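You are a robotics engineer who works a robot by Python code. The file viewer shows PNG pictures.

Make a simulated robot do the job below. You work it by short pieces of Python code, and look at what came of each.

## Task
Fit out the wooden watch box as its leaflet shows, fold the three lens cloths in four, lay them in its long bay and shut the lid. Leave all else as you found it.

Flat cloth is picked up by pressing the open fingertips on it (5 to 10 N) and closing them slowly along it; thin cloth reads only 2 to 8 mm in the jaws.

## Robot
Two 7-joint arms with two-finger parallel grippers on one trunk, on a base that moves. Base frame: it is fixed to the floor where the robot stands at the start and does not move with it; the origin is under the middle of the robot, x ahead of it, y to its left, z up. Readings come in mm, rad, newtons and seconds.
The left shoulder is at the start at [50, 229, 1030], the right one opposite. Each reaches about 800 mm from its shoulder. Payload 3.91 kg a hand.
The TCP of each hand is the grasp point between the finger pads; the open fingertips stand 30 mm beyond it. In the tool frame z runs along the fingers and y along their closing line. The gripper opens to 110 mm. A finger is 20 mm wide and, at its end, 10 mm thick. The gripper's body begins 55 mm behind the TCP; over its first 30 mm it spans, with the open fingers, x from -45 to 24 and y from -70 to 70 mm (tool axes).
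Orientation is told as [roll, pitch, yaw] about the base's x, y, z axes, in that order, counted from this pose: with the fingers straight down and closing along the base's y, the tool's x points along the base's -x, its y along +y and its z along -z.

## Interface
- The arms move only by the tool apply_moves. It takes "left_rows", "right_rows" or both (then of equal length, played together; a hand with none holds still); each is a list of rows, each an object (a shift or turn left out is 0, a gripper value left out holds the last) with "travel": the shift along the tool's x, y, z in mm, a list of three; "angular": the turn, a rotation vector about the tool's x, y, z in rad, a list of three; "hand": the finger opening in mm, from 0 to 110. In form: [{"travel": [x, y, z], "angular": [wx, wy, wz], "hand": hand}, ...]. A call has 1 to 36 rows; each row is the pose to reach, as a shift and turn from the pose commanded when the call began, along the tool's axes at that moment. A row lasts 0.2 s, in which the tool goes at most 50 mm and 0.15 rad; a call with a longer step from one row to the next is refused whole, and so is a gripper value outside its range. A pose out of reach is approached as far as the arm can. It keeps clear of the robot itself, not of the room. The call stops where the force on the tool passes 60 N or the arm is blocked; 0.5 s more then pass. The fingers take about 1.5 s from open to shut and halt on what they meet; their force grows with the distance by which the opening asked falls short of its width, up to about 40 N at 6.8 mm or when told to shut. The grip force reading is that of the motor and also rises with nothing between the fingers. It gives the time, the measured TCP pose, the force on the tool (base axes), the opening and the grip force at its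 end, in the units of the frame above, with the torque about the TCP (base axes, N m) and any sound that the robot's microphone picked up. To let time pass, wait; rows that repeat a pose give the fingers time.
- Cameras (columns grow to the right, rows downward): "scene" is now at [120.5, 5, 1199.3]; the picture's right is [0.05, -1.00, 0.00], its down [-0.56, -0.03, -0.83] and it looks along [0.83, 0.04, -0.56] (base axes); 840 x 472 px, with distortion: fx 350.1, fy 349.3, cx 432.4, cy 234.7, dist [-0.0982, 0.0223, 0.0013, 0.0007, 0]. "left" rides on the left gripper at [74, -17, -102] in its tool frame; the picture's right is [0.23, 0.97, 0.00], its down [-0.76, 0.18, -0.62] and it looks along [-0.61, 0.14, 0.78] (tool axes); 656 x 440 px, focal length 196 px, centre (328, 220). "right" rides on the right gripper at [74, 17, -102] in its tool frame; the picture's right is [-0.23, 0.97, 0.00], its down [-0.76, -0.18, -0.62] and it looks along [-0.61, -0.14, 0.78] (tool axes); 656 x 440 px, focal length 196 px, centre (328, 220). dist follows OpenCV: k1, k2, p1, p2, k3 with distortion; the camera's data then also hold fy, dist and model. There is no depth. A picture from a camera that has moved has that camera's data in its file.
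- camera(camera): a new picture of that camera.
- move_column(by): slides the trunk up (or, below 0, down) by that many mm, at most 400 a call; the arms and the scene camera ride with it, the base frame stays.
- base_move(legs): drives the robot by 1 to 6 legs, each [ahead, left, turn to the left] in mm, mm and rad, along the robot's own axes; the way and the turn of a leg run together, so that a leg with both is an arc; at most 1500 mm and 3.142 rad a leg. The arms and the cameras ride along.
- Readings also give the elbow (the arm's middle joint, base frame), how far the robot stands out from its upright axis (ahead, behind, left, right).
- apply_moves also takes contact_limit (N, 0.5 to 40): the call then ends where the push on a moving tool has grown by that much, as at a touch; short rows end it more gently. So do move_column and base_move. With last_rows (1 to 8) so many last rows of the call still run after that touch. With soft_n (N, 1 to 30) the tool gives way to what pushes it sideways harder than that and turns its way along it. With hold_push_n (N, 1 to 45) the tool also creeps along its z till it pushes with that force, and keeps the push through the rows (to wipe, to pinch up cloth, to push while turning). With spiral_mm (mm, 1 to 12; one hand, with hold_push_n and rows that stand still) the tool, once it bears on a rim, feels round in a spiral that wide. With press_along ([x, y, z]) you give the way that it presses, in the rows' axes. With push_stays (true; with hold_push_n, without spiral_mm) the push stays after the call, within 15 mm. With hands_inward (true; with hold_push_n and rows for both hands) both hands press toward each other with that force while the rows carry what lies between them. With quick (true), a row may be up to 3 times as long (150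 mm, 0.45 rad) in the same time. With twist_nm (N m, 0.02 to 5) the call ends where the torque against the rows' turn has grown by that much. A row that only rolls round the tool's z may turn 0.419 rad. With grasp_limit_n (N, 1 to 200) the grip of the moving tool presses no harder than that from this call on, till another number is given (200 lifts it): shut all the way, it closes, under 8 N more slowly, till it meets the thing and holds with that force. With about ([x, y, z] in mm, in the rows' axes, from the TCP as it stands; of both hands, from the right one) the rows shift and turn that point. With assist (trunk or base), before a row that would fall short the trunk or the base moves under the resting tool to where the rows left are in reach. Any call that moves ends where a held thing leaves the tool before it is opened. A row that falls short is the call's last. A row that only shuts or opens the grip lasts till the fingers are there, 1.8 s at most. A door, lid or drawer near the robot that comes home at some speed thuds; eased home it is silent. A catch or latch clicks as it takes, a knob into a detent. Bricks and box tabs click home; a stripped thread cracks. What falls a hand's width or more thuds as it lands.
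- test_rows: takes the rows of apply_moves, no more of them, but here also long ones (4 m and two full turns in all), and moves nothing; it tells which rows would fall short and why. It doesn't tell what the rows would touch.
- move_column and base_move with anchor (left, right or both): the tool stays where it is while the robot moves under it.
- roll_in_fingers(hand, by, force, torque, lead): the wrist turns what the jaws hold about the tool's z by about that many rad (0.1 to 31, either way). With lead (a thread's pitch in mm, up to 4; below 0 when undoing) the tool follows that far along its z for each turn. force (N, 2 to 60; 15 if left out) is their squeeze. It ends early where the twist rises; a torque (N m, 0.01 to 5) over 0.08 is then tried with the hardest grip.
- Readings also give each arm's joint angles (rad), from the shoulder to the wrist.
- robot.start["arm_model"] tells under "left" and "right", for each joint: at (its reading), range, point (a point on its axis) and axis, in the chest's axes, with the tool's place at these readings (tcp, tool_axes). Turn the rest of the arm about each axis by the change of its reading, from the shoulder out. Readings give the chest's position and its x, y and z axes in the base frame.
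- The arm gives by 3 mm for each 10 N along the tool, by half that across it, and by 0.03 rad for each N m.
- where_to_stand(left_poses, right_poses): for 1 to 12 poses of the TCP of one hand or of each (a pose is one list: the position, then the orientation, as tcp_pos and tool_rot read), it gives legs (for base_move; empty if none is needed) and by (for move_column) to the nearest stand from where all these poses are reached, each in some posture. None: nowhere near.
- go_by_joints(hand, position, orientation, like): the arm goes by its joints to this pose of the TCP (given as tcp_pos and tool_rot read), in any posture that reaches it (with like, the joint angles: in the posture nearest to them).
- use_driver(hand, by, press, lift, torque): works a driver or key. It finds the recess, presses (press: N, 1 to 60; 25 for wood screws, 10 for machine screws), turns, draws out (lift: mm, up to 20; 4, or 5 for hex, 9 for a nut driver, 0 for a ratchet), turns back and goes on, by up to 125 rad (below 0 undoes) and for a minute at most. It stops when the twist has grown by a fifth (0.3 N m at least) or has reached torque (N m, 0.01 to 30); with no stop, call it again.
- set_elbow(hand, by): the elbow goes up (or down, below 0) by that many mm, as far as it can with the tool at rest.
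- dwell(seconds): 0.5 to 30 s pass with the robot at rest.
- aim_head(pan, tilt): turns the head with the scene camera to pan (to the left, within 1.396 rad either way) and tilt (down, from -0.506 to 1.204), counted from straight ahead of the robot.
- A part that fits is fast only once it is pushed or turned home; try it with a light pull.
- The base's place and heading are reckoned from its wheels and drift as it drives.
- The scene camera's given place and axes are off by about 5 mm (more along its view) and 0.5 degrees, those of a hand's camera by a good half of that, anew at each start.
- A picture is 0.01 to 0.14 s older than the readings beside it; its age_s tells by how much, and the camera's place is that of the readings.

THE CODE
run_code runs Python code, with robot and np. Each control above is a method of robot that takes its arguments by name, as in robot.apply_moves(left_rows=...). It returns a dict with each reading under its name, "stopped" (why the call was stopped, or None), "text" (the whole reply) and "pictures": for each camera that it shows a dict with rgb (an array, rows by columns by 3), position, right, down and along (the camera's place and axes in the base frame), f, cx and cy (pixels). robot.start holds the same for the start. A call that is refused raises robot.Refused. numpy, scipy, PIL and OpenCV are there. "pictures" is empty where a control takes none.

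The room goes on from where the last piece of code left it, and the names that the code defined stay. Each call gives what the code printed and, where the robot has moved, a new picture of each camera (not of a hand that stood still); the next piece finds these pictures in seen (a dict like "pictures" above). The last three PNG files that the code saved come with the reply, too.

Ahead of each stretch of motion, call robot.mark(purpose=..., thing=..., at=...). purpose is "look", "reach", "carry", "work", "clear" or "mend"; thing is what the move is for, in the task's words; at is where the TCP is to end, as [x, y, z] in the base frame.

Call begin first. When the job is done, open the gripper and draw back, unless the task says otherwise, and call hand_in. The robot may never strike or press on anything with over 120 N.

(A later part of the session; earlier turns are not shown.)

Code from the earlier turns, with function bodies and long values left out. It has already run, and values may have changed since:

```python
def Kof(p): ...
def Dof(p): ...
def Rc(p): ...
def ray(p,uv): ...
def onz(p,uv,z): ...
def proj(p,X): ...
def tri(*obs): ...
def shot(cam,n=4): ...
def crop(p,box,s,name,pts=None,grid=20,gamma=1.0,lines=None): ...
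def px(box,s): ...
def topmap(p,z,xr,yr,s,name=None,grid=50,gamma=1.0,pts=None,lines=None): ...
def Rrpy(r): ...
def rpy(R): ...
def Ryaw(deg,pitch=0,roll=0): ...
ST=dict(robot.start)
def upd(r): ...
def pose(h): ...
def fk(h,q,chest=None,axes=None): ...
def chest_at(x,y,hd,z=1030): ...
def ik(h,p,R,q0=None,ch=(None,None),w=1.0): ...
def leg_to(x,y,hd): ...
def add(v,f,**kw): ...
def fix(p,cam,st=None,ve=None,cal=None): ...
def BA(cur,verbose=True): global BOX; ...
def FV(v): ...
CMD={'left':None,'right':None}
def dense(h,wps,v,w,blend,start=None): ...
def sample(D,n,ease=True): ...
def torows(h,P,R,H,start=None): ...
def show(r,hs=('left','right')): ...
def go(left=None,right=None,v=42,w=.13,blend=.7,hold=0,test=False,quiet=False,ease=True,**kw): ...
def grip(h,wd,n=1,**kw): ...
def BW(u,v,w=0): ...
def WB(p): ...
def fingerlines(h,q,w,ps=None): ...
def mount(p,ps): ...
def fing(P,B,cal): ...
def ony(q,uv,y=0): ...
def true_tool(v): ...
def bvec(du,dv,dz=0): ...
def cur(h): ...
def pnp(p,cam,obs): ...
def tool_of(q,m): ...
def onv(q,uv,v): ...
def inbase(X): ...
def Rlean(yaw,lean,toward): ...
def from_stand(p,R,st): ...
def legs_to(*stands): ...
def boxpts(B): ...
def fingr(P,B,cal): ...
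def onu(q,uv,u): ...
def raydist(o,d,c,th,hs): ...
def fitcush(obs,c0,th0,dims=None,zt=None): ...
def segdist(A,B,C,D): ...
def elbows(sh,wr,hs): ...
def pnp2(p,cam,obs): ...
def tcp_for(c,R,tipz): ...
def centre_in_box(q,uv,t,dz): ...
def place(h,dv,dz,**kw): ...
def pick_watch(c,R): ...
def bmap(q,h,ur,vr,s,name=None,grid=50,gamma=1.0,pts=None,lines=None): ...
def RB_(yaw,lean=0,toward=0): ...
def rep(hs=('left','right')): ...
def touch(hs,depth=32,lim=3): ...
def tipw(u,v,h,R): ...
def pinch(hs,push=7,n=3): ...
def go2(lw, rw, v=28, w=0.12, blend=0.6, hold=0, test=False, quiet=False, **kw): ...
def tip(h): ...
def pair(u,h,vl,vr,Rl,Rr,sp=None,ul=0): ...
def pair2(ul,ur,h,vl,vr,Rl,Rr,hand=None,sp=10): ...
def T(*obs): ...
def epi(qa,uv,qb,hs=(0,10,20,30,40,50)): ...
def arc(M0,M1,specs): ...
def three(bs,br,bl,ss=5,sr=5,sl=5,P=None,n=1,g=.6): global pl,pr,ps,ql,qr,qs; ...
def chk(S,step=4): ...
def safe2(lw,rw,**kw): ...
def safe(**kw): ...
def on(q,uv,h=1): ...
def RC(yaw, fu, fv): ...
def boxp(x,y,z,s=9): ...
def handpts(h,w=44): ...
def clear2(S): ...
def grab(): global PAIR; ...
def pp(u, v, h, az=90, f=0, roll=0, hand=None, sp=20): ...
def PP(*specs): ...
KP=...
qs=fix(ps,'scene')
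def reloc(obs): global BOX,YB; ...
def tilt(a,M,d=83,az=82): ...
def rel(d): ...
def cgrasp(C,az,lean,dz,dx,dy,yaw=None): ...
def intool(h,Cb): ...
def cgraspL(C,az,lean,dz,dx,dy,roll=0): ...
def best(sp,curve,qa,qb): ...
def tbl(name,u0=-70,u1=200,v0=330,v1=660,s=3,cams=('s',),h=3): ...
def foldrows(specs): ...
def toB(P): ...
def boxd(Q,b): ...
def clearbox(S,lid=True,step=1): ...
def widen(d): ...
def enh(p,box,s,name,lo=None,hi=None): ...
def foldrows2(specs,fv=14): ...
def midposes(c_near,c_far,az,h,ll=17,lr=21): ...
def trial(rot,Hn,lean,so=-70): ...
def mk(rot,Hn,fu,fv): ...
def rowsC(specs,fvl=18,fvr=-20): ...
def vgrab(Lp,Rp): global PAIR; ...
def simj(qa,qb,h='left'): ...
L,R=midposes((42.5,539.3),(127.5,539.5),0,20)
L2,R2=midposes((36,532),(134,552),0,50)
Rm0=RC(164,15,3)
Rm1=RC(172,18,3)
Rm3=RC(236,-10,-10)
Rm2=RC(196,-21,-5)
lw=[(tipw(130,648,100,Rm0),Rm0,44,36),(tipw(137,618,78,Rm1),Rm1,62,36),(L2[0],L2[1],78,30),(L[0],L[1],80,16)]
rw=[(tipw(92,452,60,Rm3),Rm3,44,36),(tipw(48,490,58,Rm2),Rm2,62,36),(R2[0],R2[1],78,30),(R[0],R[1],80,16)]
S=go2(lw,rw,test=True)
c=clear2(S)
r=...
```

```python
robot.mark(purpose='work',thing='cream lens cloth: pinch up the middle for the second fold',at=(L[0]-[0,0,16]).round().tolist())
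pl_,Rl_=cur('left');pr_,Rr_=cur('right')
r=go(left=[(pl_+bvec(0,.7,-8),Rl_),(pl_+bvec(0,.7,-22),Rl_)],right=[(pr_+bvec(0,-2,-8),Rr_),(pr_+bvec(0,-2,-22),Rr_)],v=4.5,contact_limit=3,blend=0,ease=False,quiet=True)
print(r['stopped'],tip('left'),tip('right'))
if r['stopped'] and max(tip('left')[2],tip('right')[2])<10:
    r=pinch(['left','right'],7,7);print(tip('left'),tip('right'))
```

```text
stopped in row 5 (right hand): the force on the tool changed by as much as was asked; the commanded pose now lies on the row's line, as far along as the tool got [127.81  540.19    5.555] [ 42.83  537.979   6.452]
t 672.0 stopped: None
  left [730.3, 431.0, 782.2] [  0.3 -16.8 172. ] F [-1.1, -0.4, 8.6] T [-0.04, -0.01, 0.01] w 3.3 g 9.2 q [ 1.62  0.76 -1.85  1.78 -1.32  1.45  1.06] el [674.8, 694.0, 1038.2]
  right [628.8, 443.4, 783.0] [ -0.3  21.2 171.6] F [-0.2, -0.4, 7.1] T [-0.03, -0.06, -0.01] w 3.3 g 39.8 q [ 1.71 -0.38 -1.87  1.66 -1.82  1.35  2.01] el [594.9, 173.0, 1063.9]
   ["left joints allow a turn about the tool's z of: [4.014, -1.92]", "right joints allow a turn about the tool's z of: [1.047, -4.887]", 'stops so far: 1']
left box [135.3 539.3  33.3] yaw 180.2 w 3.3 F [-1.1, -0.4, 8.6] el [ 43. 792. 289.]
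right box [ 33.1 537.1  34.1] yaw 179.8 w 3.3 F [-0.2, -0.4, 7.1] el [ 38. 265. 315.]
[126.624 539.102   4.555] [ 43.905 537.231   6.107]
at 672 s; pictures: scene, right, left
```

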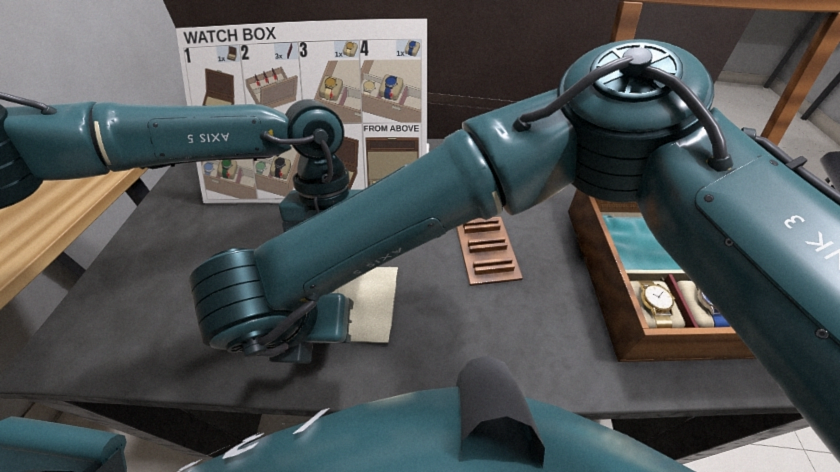

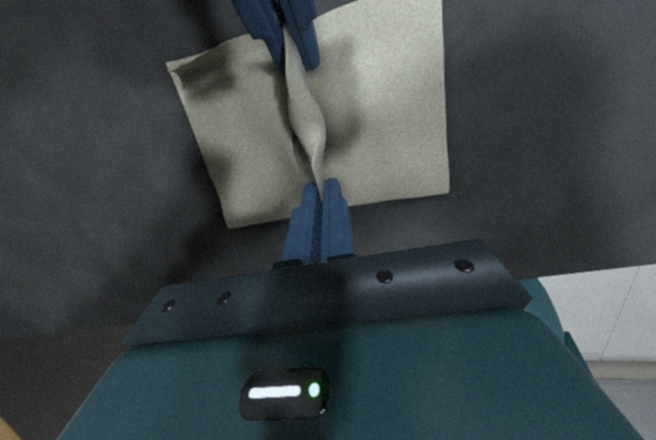

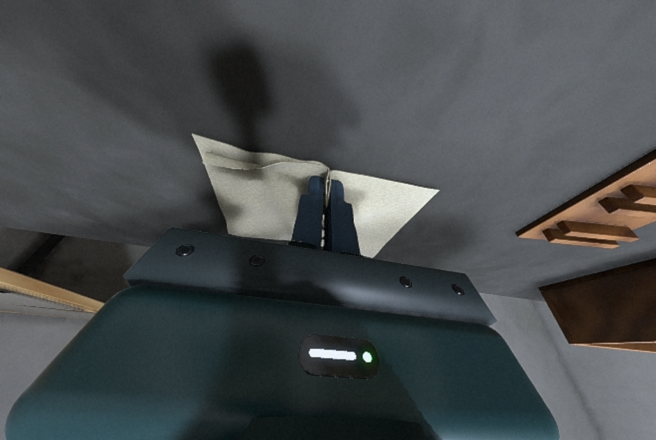

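```python
P0={h:pose(h) for h in('left','right')}
robot.mark(purpose='work',thing='cream lens cloth: lift by the middle so the halves fold together',at=(P0['left'][0]+[0,0,145]).round().tolist())
lw=[(P0['left'][0]+bvec(0,0,40),P0['left'][1],0,12),(P0['left'][0]+bvec(0,-3,145),P0['left'][1],0,20)];rw=[(P0['right'][0]+bvec(0,0,40),P0['right'][1],0,12),(P0['right'][0]+bvec(0,-3,145),P0['right'][1],0,20)]
r=safe2(lw,rw)
print(tip('left'),tip('right'))
three((200,200,420,390),(200,0,450,260),(220,60,420,260),4,3.5,4.5,g=.9)
```

```text
t 674.4 stopped: None
  left [730.3, 428.1, 924.3] [  0.2 -16.9 172.1] F [-0.4, 0.0, 0.0] T [0.01, -0.06, -0.01] w 3.3 g 9.8 q [ 1.86  0.76 -1.72  1.78 -1.09  1.72  1.11] el [666.1, 696.9, 1097.0]
  right [628.7, 441.2, 925.2] [  0.1  21.  172. ] F [0.4, -0.2, 0.2] T [0.01, 0.05, 0.01] w 3.3 g 39.8 q [ 1.92 -0.3  -1.56  1.66 -1.59  1.56  1.87] el [583.0, 153.0, 1132.1]
   ["left joints allow a turn about the tool's z of: [4.189, -2.269]", "right joints allow a turn about the tool's z of: [1.047, -4.887]", 'stops so far: 1']
[126.978 536.283 146.672] [ 44.006 534.904 148.263]
at 675 s; pictures: scene, right, left, s.png, r.png, l.png
```

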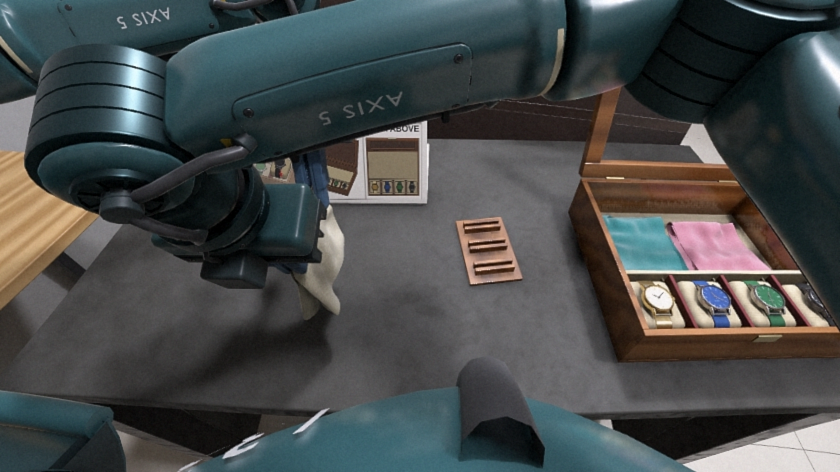

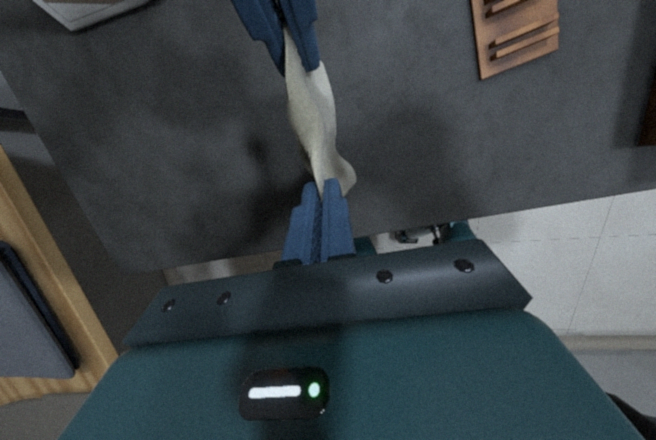

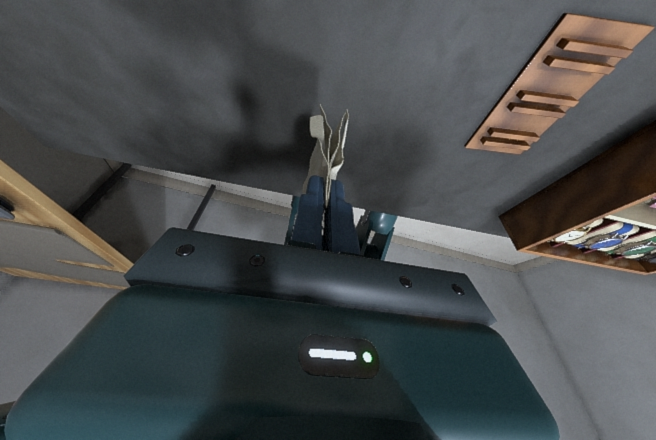

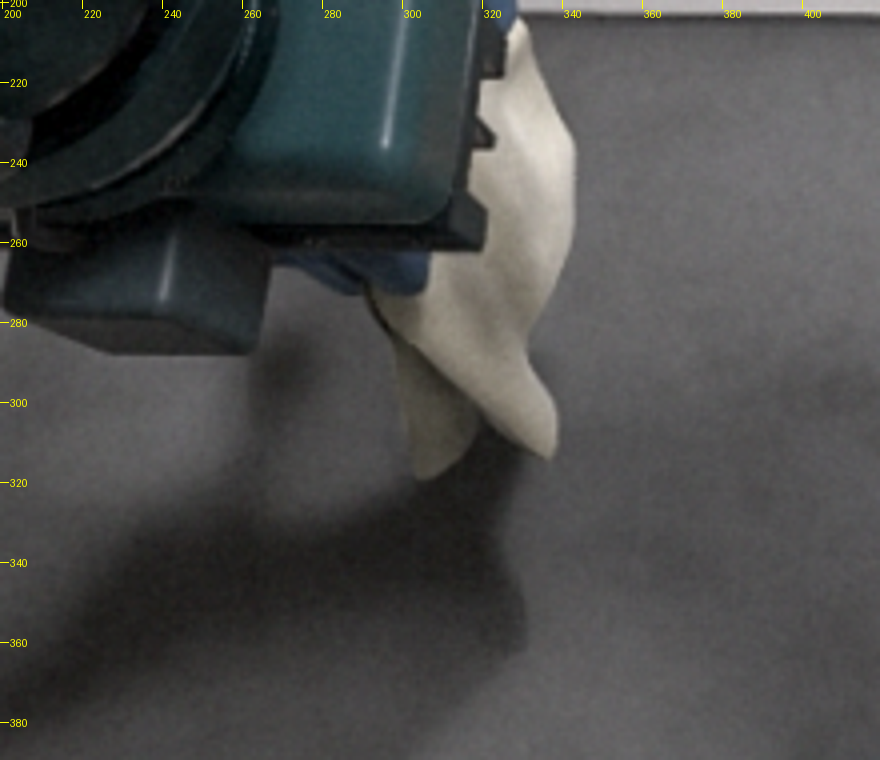

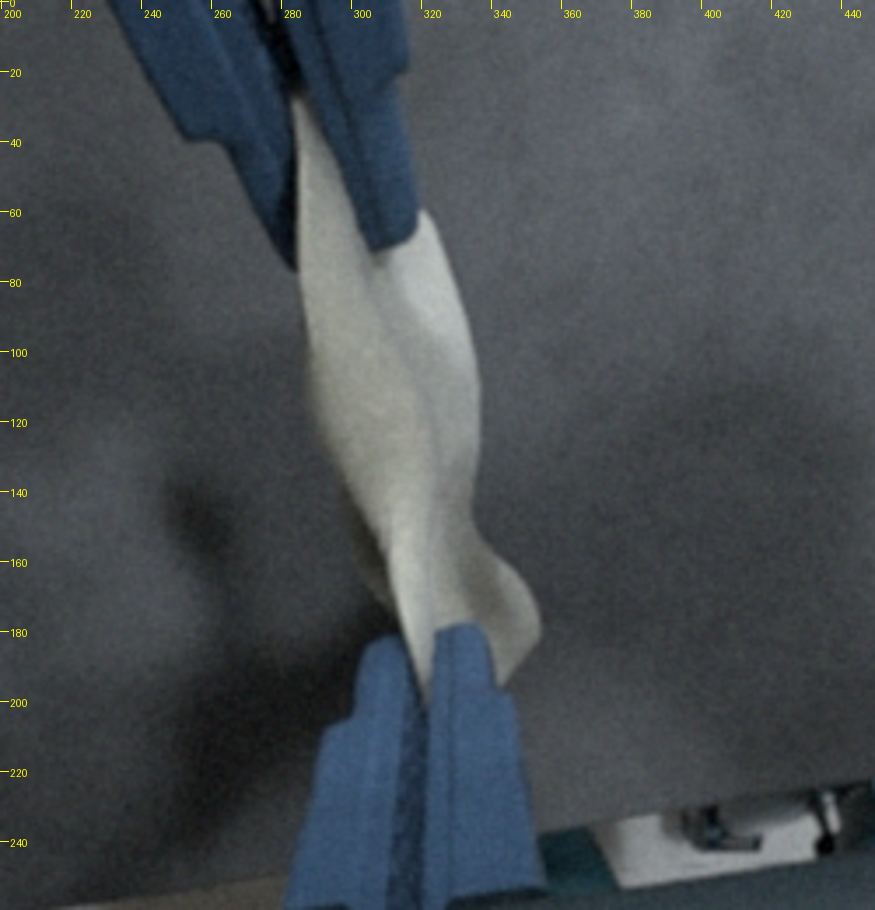

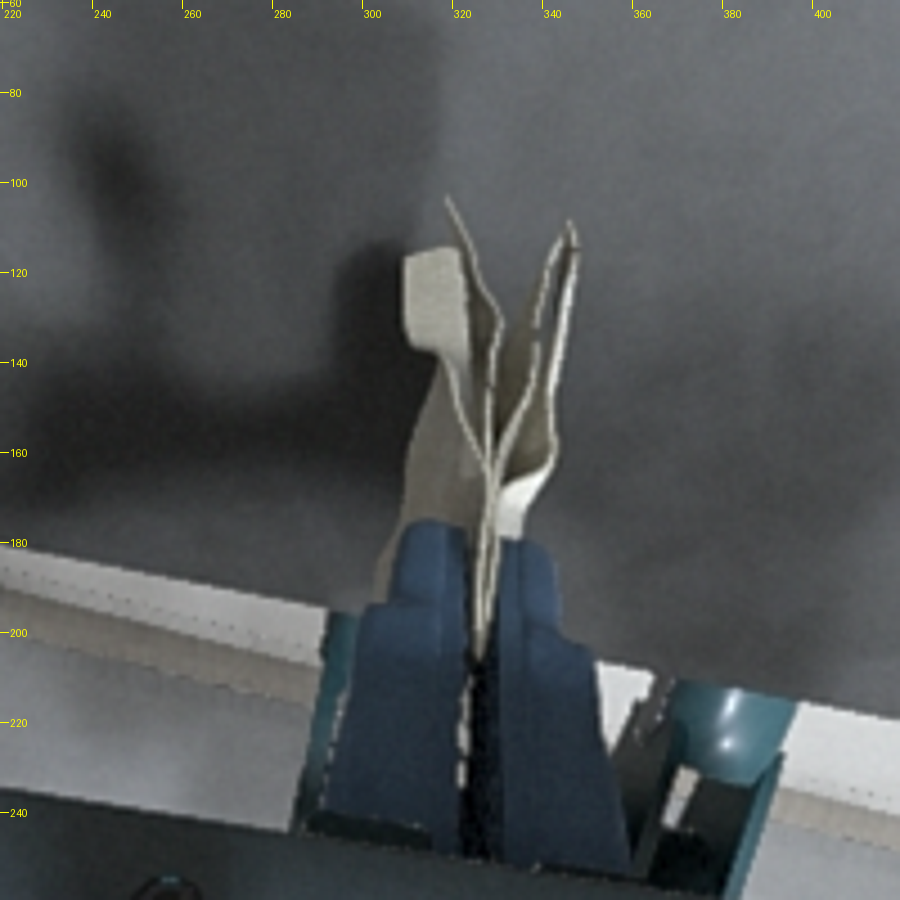

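```python
robot.mark(purpose='carry',thing='cream lens cloth, folded in four, to the long bay',at=(BW(213,41,62)).round().tolist())
r=upd(robot.base_move(legs=[[5,-112,0]]));CMD['left']=CMD['right']=None;show(r);print(ST['robot x, y, heading'],tip('left'),tip('right'))
grab();widen(2);vb=0
A1=[(60,360,165,19,3,0,0,40),(22,225,185,47,8,0,0,40),(-25,100,185,70,14,0,0,36),(-52,18,168,78,18,0,0,26),(-55,vb,124,79,19,0,0,14)]
A2=[(-15,vb,117,84,16,0,0,14),(25,vb,113,87,13,0,0,14),(72,vb,106,89,10,0,0,14),(120,vb,91,90,7,0,0,14)]
A3=[(152,vb,72,90,3,0,0,12),(184,vb,58,90,-2,0,0,10),(204,vb,44,90,-7,0,0,8),(210,vb,36,90,-10,0,0,6)]
lw,rw=PP(*A1);S=go2(lw,rw,test=True);print(clear2(S));clearbox(S)
lw,rw=PP(*(A1+A2+A3));S=go2(lw,rw,test=True);clearbox(S);chk(S,8)
three((480,150,840,400),None,None,3,P=np.array([BW(*KP[k]) for k in('FLt','FLb','BLt','wLf','FRt','rkFR','rkBR')]))
```

```text
t 676.6 stopped: None
  left [709.4, 318.3, 923.8] [  0.2 -16.9 172.2] F [-0.4, 0.1, -0.2] T [0.0, -0.05, 0.0] w 3.3 g 9.2 q [ 1.86  0.76 -1.72  1.78 -1.09  1.72  1.11] el [645.0, 587.2, 1097.0]
  right [607.9, 331.0, 924.9] [  0.1  21.  172. ] F [0.2, -0.1, 0.1] T [0.01, 0.03, 0.0] w 3.3 g 40.1 q [ 1.92 -0.3  -1.56  1.66 -1.59  1.56  1.87] el [563.1, 41.9, 1132.0]
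   ['stops so far: 1']
[275.3, 234.5, -0.229] [121.9   424.57  146.172] [ 39.083 422.867 147.963]
pair az 1.1785280041157584 sep 82.85378071930418 [ 80.492 423.719 147.068]
19 rows; every row is in reach
[26, 26, 27, 26, 25, 26, 27, 27, 26, 26, 28, 28, 28, 28, 28, 28, 28, 28, 28]
left {'lw': (101, 11), 'rw': (189, 18), 'fw': (54, 18), 'bw': (226, 7), 'long': (122, 18), 'watch': (63, 18), 'floor': (114, 18), 'lid': (184, 6)}
right {'lw': (105, 7), 'rw': (89, 18), 'fw': (68, 18), 'bw': (263, 18), 'long': (138, 18), 'watch': (78, 18), 'floor': (123, 18), 'lid': (254, 6)}
43 rows; every row is in reach
left {'lw': (35, 42), 'rw': (179, 42), 'fw': (33, 21), 'bw': (44, 42), 'long': (29, 31), 'watch': (21, 30), 'floor': (22, 42), 'lid': (18, 42)}
right {'lw': (105, 7), 'rw': (38, 42), 'fw': (34, 22), 'bw': (35, 42), 'long': (30, 32), 'watch': (22, 30), 'floor': (23, 42), 'lid': (16, 42)}
left 0 [117. 414. 150.] [ 1.87  0.75 -1.72  1.78 -1.07  1.7   1.2 ] 0.0 [ 30. 677. 352.]
left 8 [ 24. 206. 184.] [ 2.07  0.25 -1.77  1.76 -0.77  1.3   2.45] 0.0 [ 57. 536. 426.]
left 16 [-46.  48. 137.] [ 2.03 -0.23 -1.82  1.47 -0.67  1.05  2.92] 0.0 [ 43. 388. 411.]
left 24 [ 36.  42. 111.] [ 2.   -0.23 -1.93  1.36 -0.74  0.99  2.92] 0.0 [ 48. 390. 401.]
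left 32 [137.  42.  80.] [ 1.9  -0.27 -2.03  1.09 -0.82  1.02  2.77] 0.0 [ 55. 379. 369.]
left 40 [205.  42.  41.] [ 1.83 -0.32 -2.16  0.97 -0.96  0.88  2.73] 0.0 [ 54. 363. 346.]
left -1 [210.  42.  35.] [ 1.83 -0.33 -2.19  0.98 -0.99  0.84  2.75] 0.0 [ 53. 361. 346.]
right 0 [ 35. 407. 152.] [ 1.92 -0.23 -1.55  1.76 -1.6   1.54  1.84] 0.0 [ 30. 110. 385.]
right 8 [-21. 137. 186.] [ 1.61  1.03 -1.13  2.44 -1.17  1.45  0.44] 0.0 [-105. -225.  298.]
right 16 [-62. -36. 139.] [ 1.48  1.61 -1.29  2.24 -0.97  1.67 -0.68] 0.0 [-277. -264.  288.]
right 24 [ 33. -42. 112.] [ 1.45  1.34 -1.33  1.97 -1.13  1.64 -0.89] 0.0 [-194. -259.  277.]
right 32 [137. -42.  82.] [ 1.42  1.1  -1.36  1.66 -1.27  1.55 -1.07] 0.0 [-125. -235.  264.]
right 40 [205. -42.  43.] [ 1.35  1.03 -1.37  1.55 -1.4   1.3  -1.2 ] 0.0 [-107. -224.  247.]
right -1 [210. -42.  37.] [ 1.33  1.04 -1.37  1.56 -1.42  1.25 -1.21] 0.0 [-110. -225.  245.]
sep [82, 83, 84, 83, 82, 82, 83, 83, 83, 83, 84, 85, 85, 85, 85, 85, 85, 85, 85, 85, 85, 85, 85, 85, 85, 85, 85, 85, 85, 85, 85, 85, 85, 85, 85, 85, 85, 85, 85, 85, 85, 85, 85]
at 677 s; pictures: scene, right, left, s.png
```

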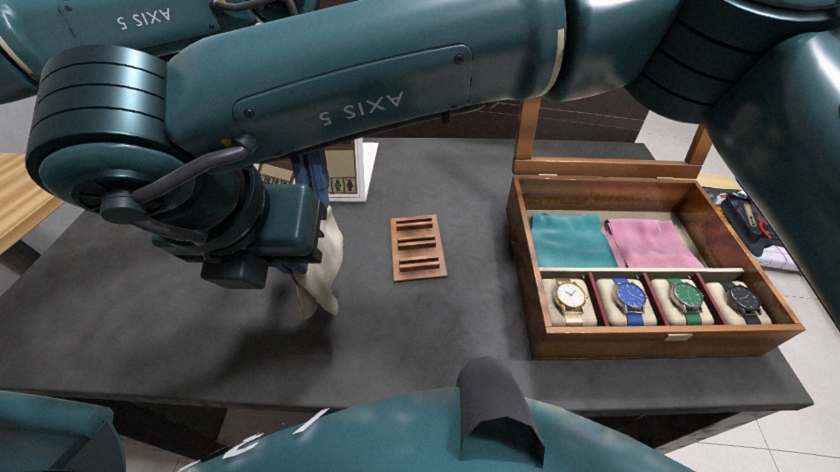

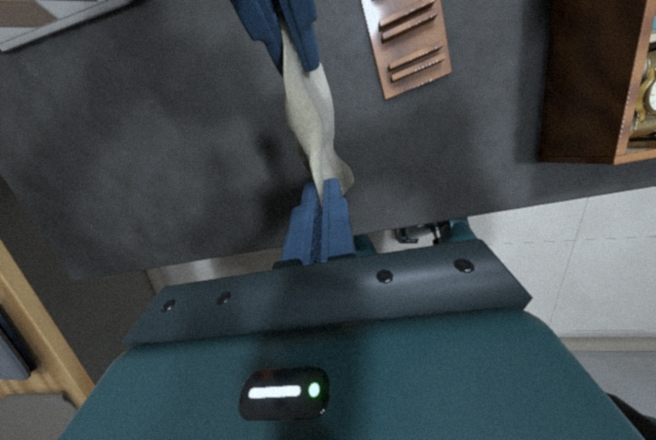

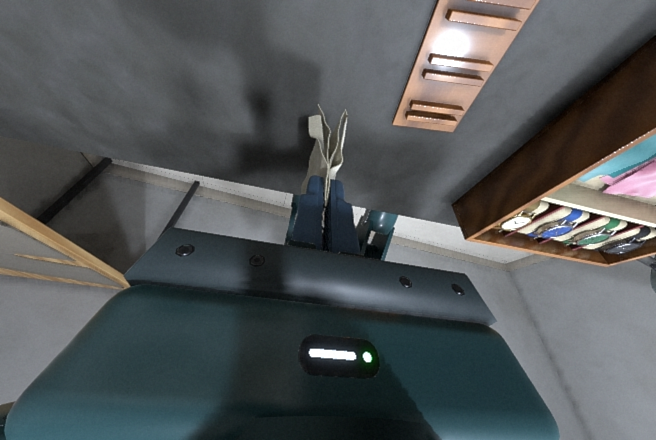

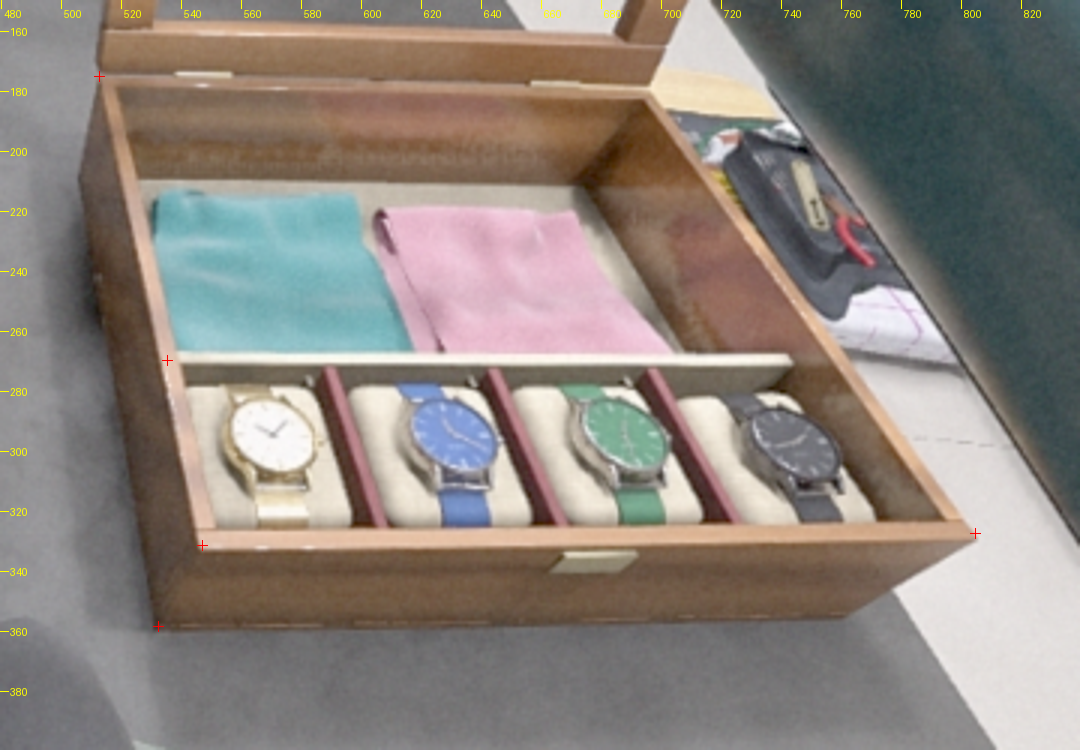

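```python
lw,rw=PP(*A1)
r=safe2(lw,rw,quiet=True)
if r and not r['stopped']:
    lw,rw=PP(*A2);r=safe2(lw,rw)
print(tip('left'),tip('right'))
three((520,170,820,400),(150,0,500,300),(120,40,470,300),3.4,3,3,g=.85)
```

```text
t 684.3 stopped: None
  left [648.8, -51.1, 867.1] [ -7.2 -16.6 -96.8] F [-0.8, 0.5, 0.7] T [-0.04, -0.12, 0.04] w 3.3 g 9.0 q [ 1.93 -0.26 -2.02  1.13 -0.77  1.03  2.79] el [626.0, 285.2, 1127.1]
  right [634.3, -154.2, 868.3] [  -7.4   20.8 -101.7] F [-0.7, 0.0, 0.2] T [-0.01, -0.06, -0.12] w 3.3 g 40.0 q [ 1.37  1.12 -1.27  1.7  -1.26  1.63 -1.03] el [356.0, -300.9, 1006.9]
   ["left joints allow a turn about the tool's z of: [5.934, -0.349]", "right joints allow a turn about the tool's z of: [4.014, -1.92]", 'stops so far: 1']
[119.588  41.889  89.657] [120.251 -42.844  91.564]
at 684 s; pictures: scene, right, left, s.png, r.png, l.png
```

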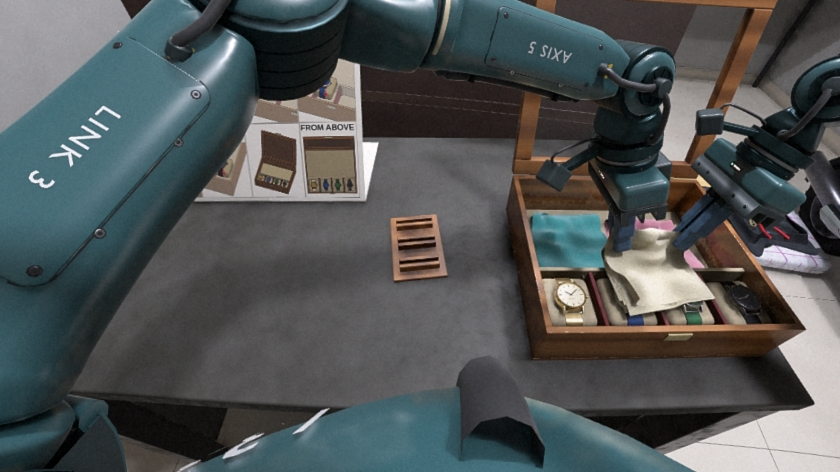

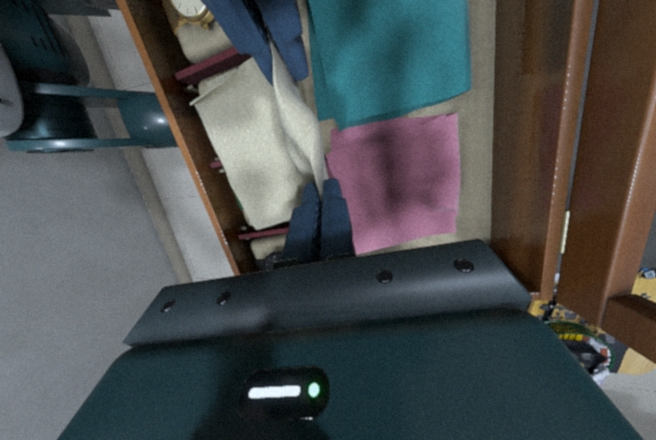

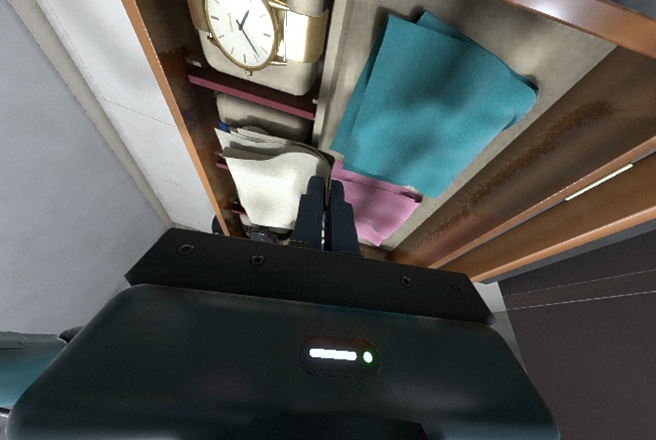

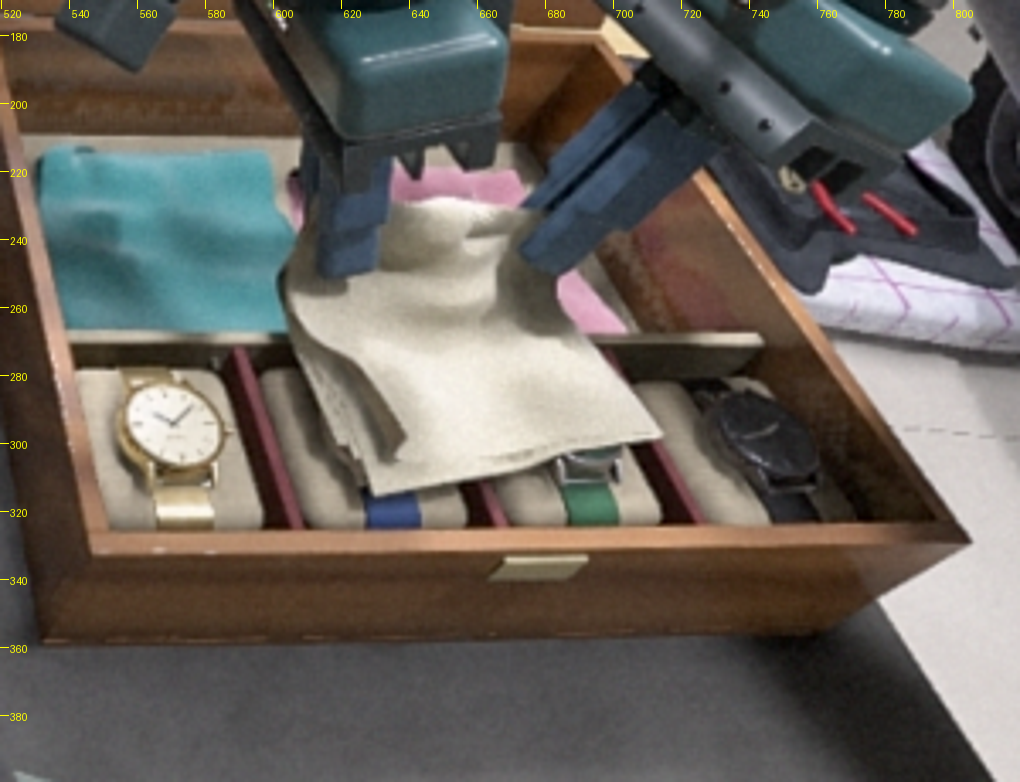

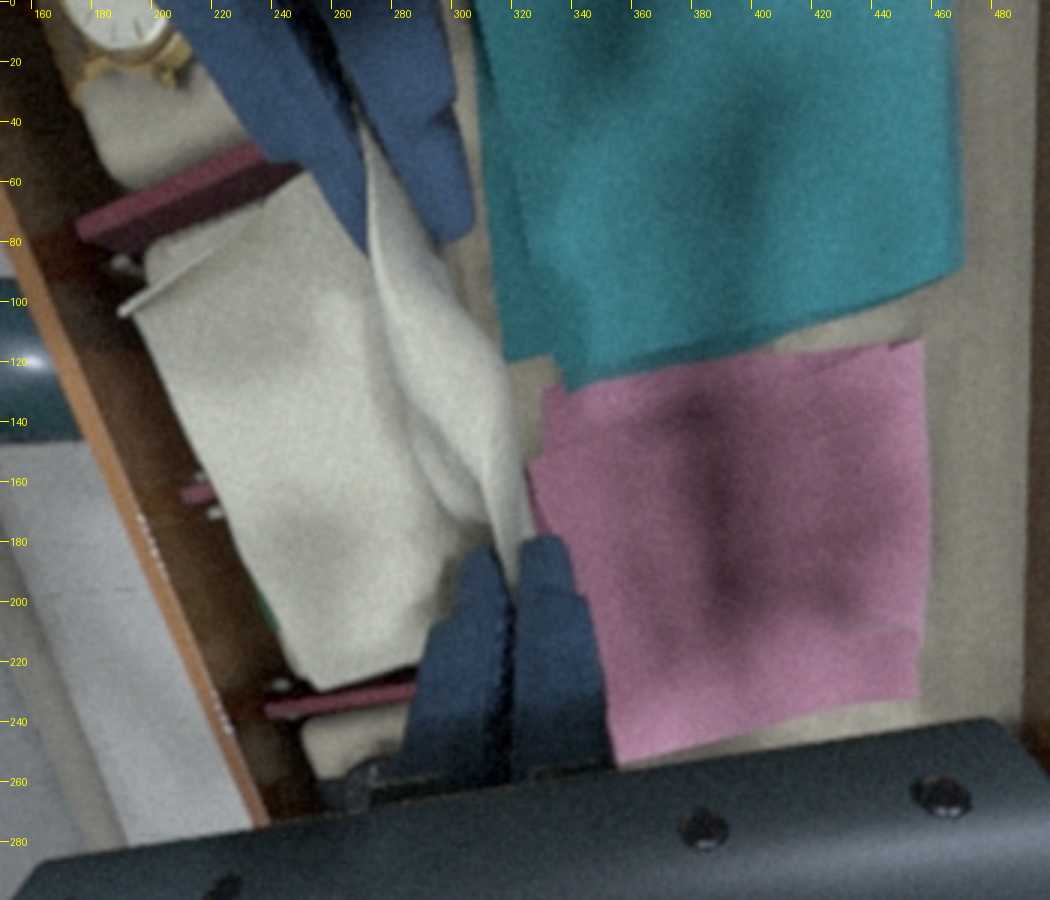

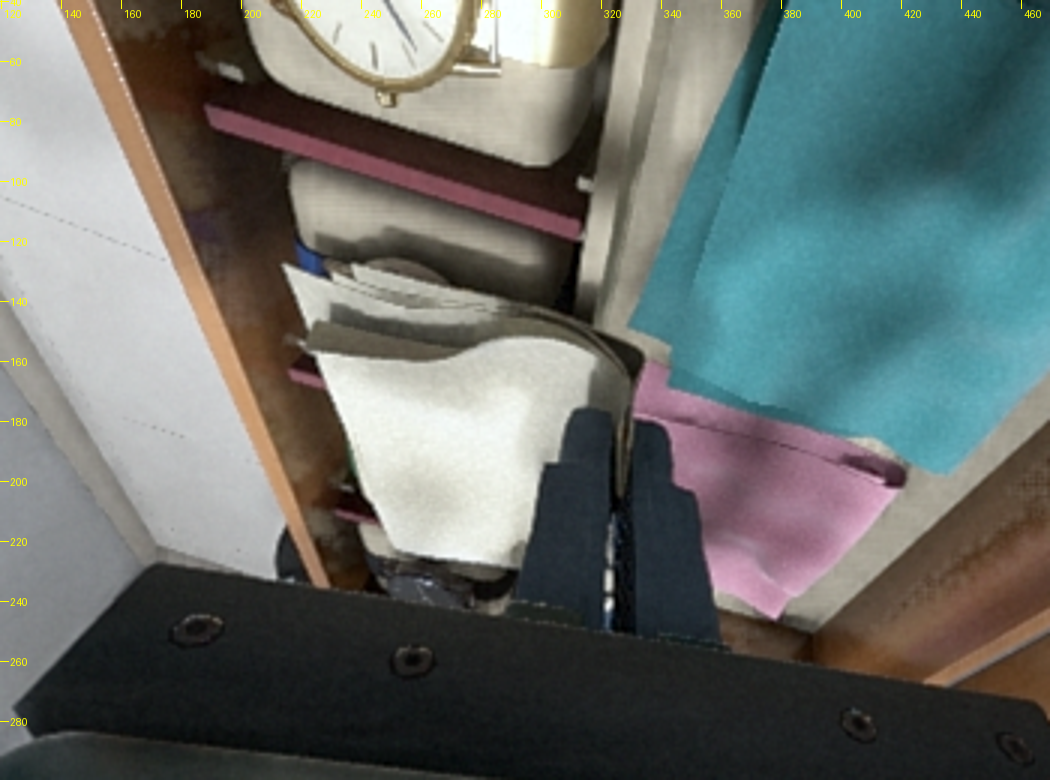

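```python
print(on(qs,(630,315),68),on(qs,(714,298),68))
A3=[(152,vb,71,90,3,0,0,12),(182,vb,56,90,-2,0,0,10),(202,vb,41,90,-6,0,0,8),(208,vb,30,90,-9,0,0,6)]
lw,rw=PP(*A3);S=go2(lw,rw,test=True);clearbox(S)
r=safe2(lw,rw,contact_limit=6)
print(tip('left'),tip('right'))
three((500,150,800,380),(120,0,470,300),(120,40,470,300),3.4,3,3,g=.85)
```

```text
[23.7 50.3 68. ] [ 46.1 -70.2  68. ]
13 rows; every row is in reach
left {'lw': (30, 12), 'rw': (178, 12), 'fw': (106, 2), 'bw': (38, 12), 'long': (29, 1), 'watch': (22, 0), 'floor': (16, 12), 'lid': (17, 12)}
right {'lw': (170, 12), 'rw': (36, 12), 'fw': (98, 2), 'bw': (28, 12), 'long': (29, 1), 'watch': (23, 0), 'floor': (17, 12), 'lid': (15, 12)}
t 689.1 stopped: None
  left [728.3, -62.4, 805.7] [   9.6  -16.5 -101.9] F [-0.2, 0.4, -0.4] T [-0.06, -0.03, 0.0] w 3.3 g 8.4 q [ 1.79 -0.32 -2.14  0.97 -1.05  0.87  2.75] el [627.9, 269.1, 1083.9]
  right [713.5, -165.4, 807.4] [  9.7  21.1 -95.6] F [0.5, 0.0, 0.2] T [0.0, 0.09, 0.02] w 3.3 g 40.1 q [ 1.27  1.03 -1.31  1.54 -1.44  1.28 -1.22] el [379.9, -290.0, 985.1]
   ["left joints allow a turn about the tool's z of: [5.76, -0.349]", "right joints allow a turn about the tool's z of: [4.189, -1.745]", 'stops so far: 1']
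[207.903  41.893  28.417] [208.009 -42.6    30.883]
at 689 s; pictures: scene, right, left, s.png, r.png, l.png
```

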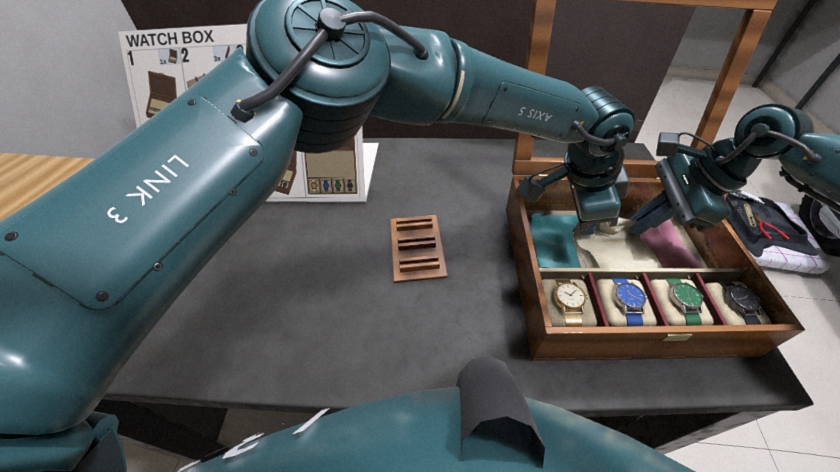

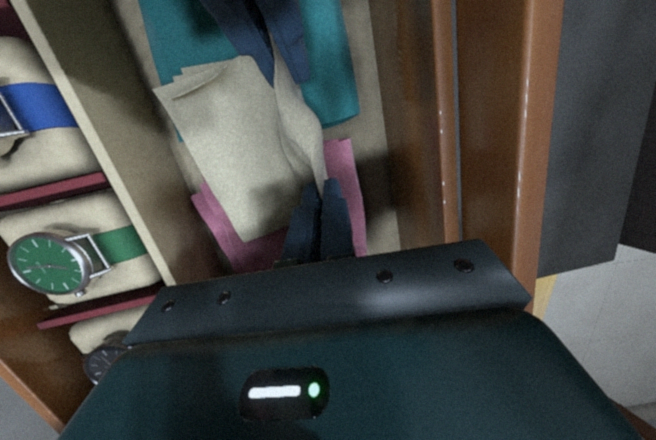

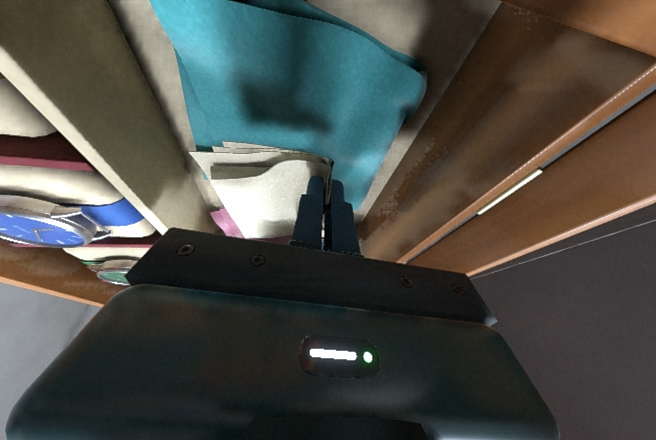

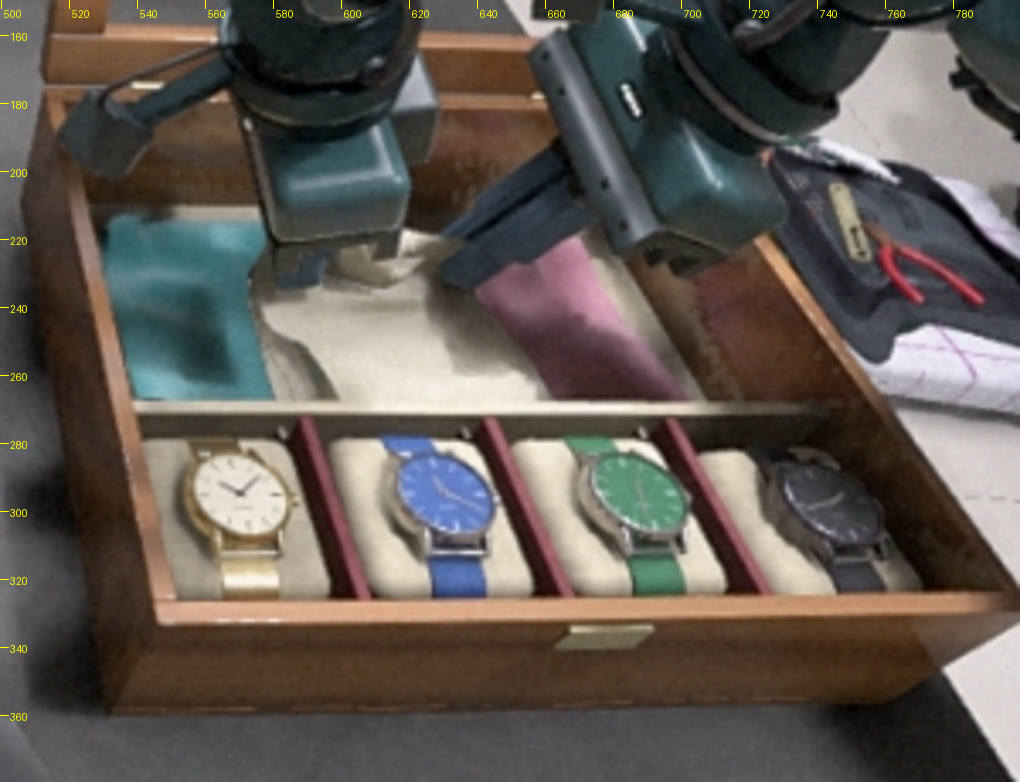

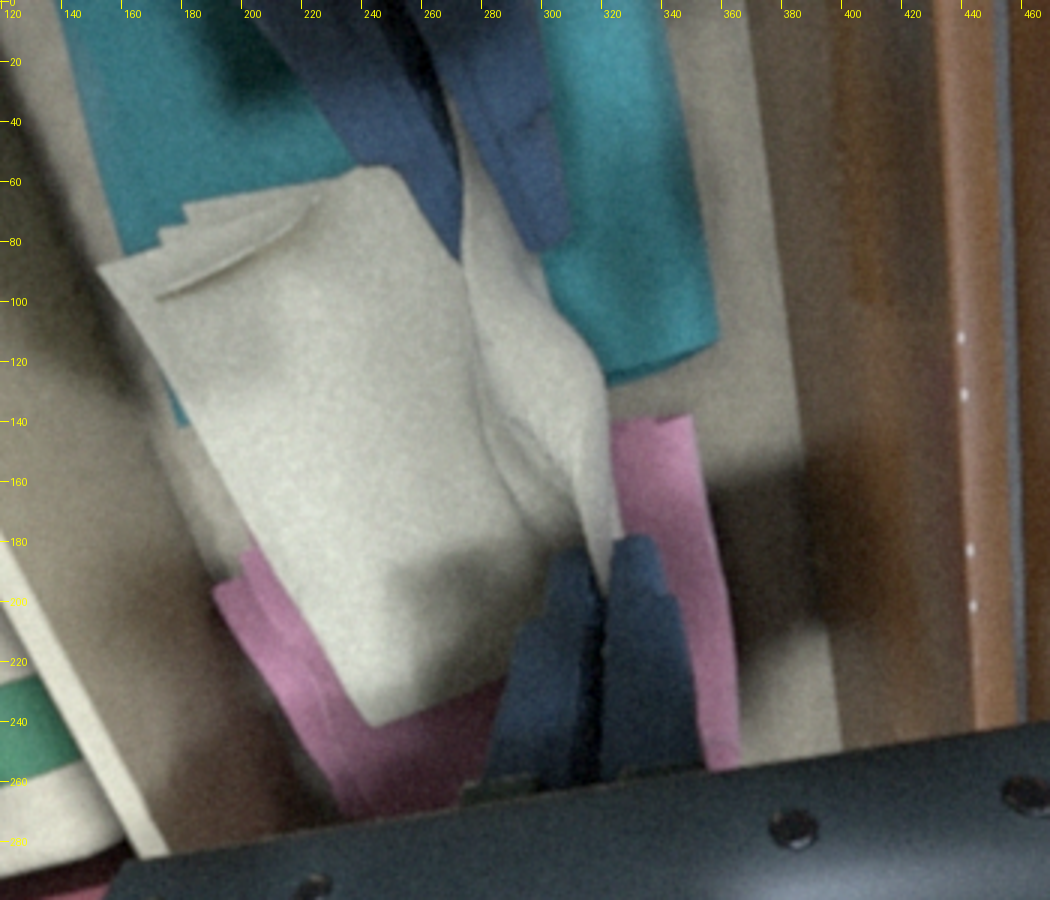

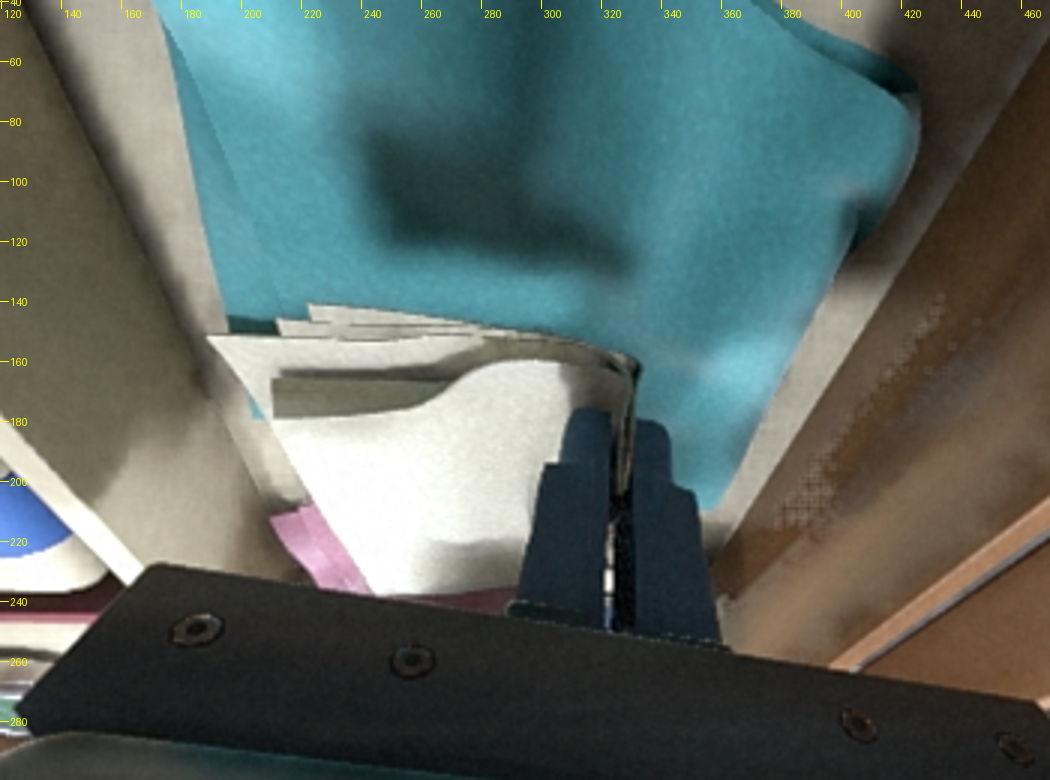

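```python
A4=[(209,vb,32,90,-10,0,28,6),(222,vb,43,90,-15,0,28,7),(227,vb,63,90,-17,0,28,12),(200,vb,118,90,-13,0,28,20)]
lw,rw=PP(*A4);S=go2(lw,rw,test=True);clearbox(S)
robot.mark(purpose='clear',thing='cream lens cloth in the long bay',at=lw[-1][0].round().tolist())
r=safe2(lw[:1],rw[:1],hold=3,quiet=True)
if r: r=safe2(lw[1:],rw[1:])
print(tip('left'),tip('right'))
three((490,0,820,380),(150,20,470,300),(150,20,470,300),2.8,3.2,3.2,n=2,g=.85)
```

```text
10 rows; every row is in reach
left {'lw': (30, 0), 'rw': (178, 0), 'fw': (120, 0), 'bw': (16, 5), 'long': (41, 0), 'watch': (38, 0), 'floor': (16, 0), 'lid': (17, 3)}
right {'lw': (170, 0), 'rw': (36, 0), 'fw': (119, 0), 'bw': (17, 5), 'long': (34, 0), 'watch': (33, 0), 'floor': (17, 0), 'lid': (14, 3)}
t 692.5 stopped: None
  left [718.1, -61.2, 893.6] [  13.9  -16.3 -103.1] F [0.0, -0.2, -0.8] T [-0.02, -0.04, 0.0] w 27.9 g 0.1 q [ 1.97 -0.26 -2.02  1.09 -1.1   0.96  2.85] el [622.0, 284.9, 1138.1]
  right [703.5, -164.0, 895.6] [ 14.1  20.6 -94.1] F [0.9, 0.1, 0.2] T [-0.01, 0.09, 0.05] w 27.5 g 0.1 q [ 1.4   1.09 -1.22  1.66 -1.41  1.4  -1.13] el [366.2, -297.9, 1011.0]
   ["left joints allow a turn about the tool's z of: [5.934, -0.175]", "right joints allow a turn about the tool's z of: [4.189, -1.745]", 'stops so far: 1']
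[199.636  41.563 116.725] [199.901 -42.77  119.434]
at 692 s; pictures: scene, right, left, s.png, r.png, l.png
```

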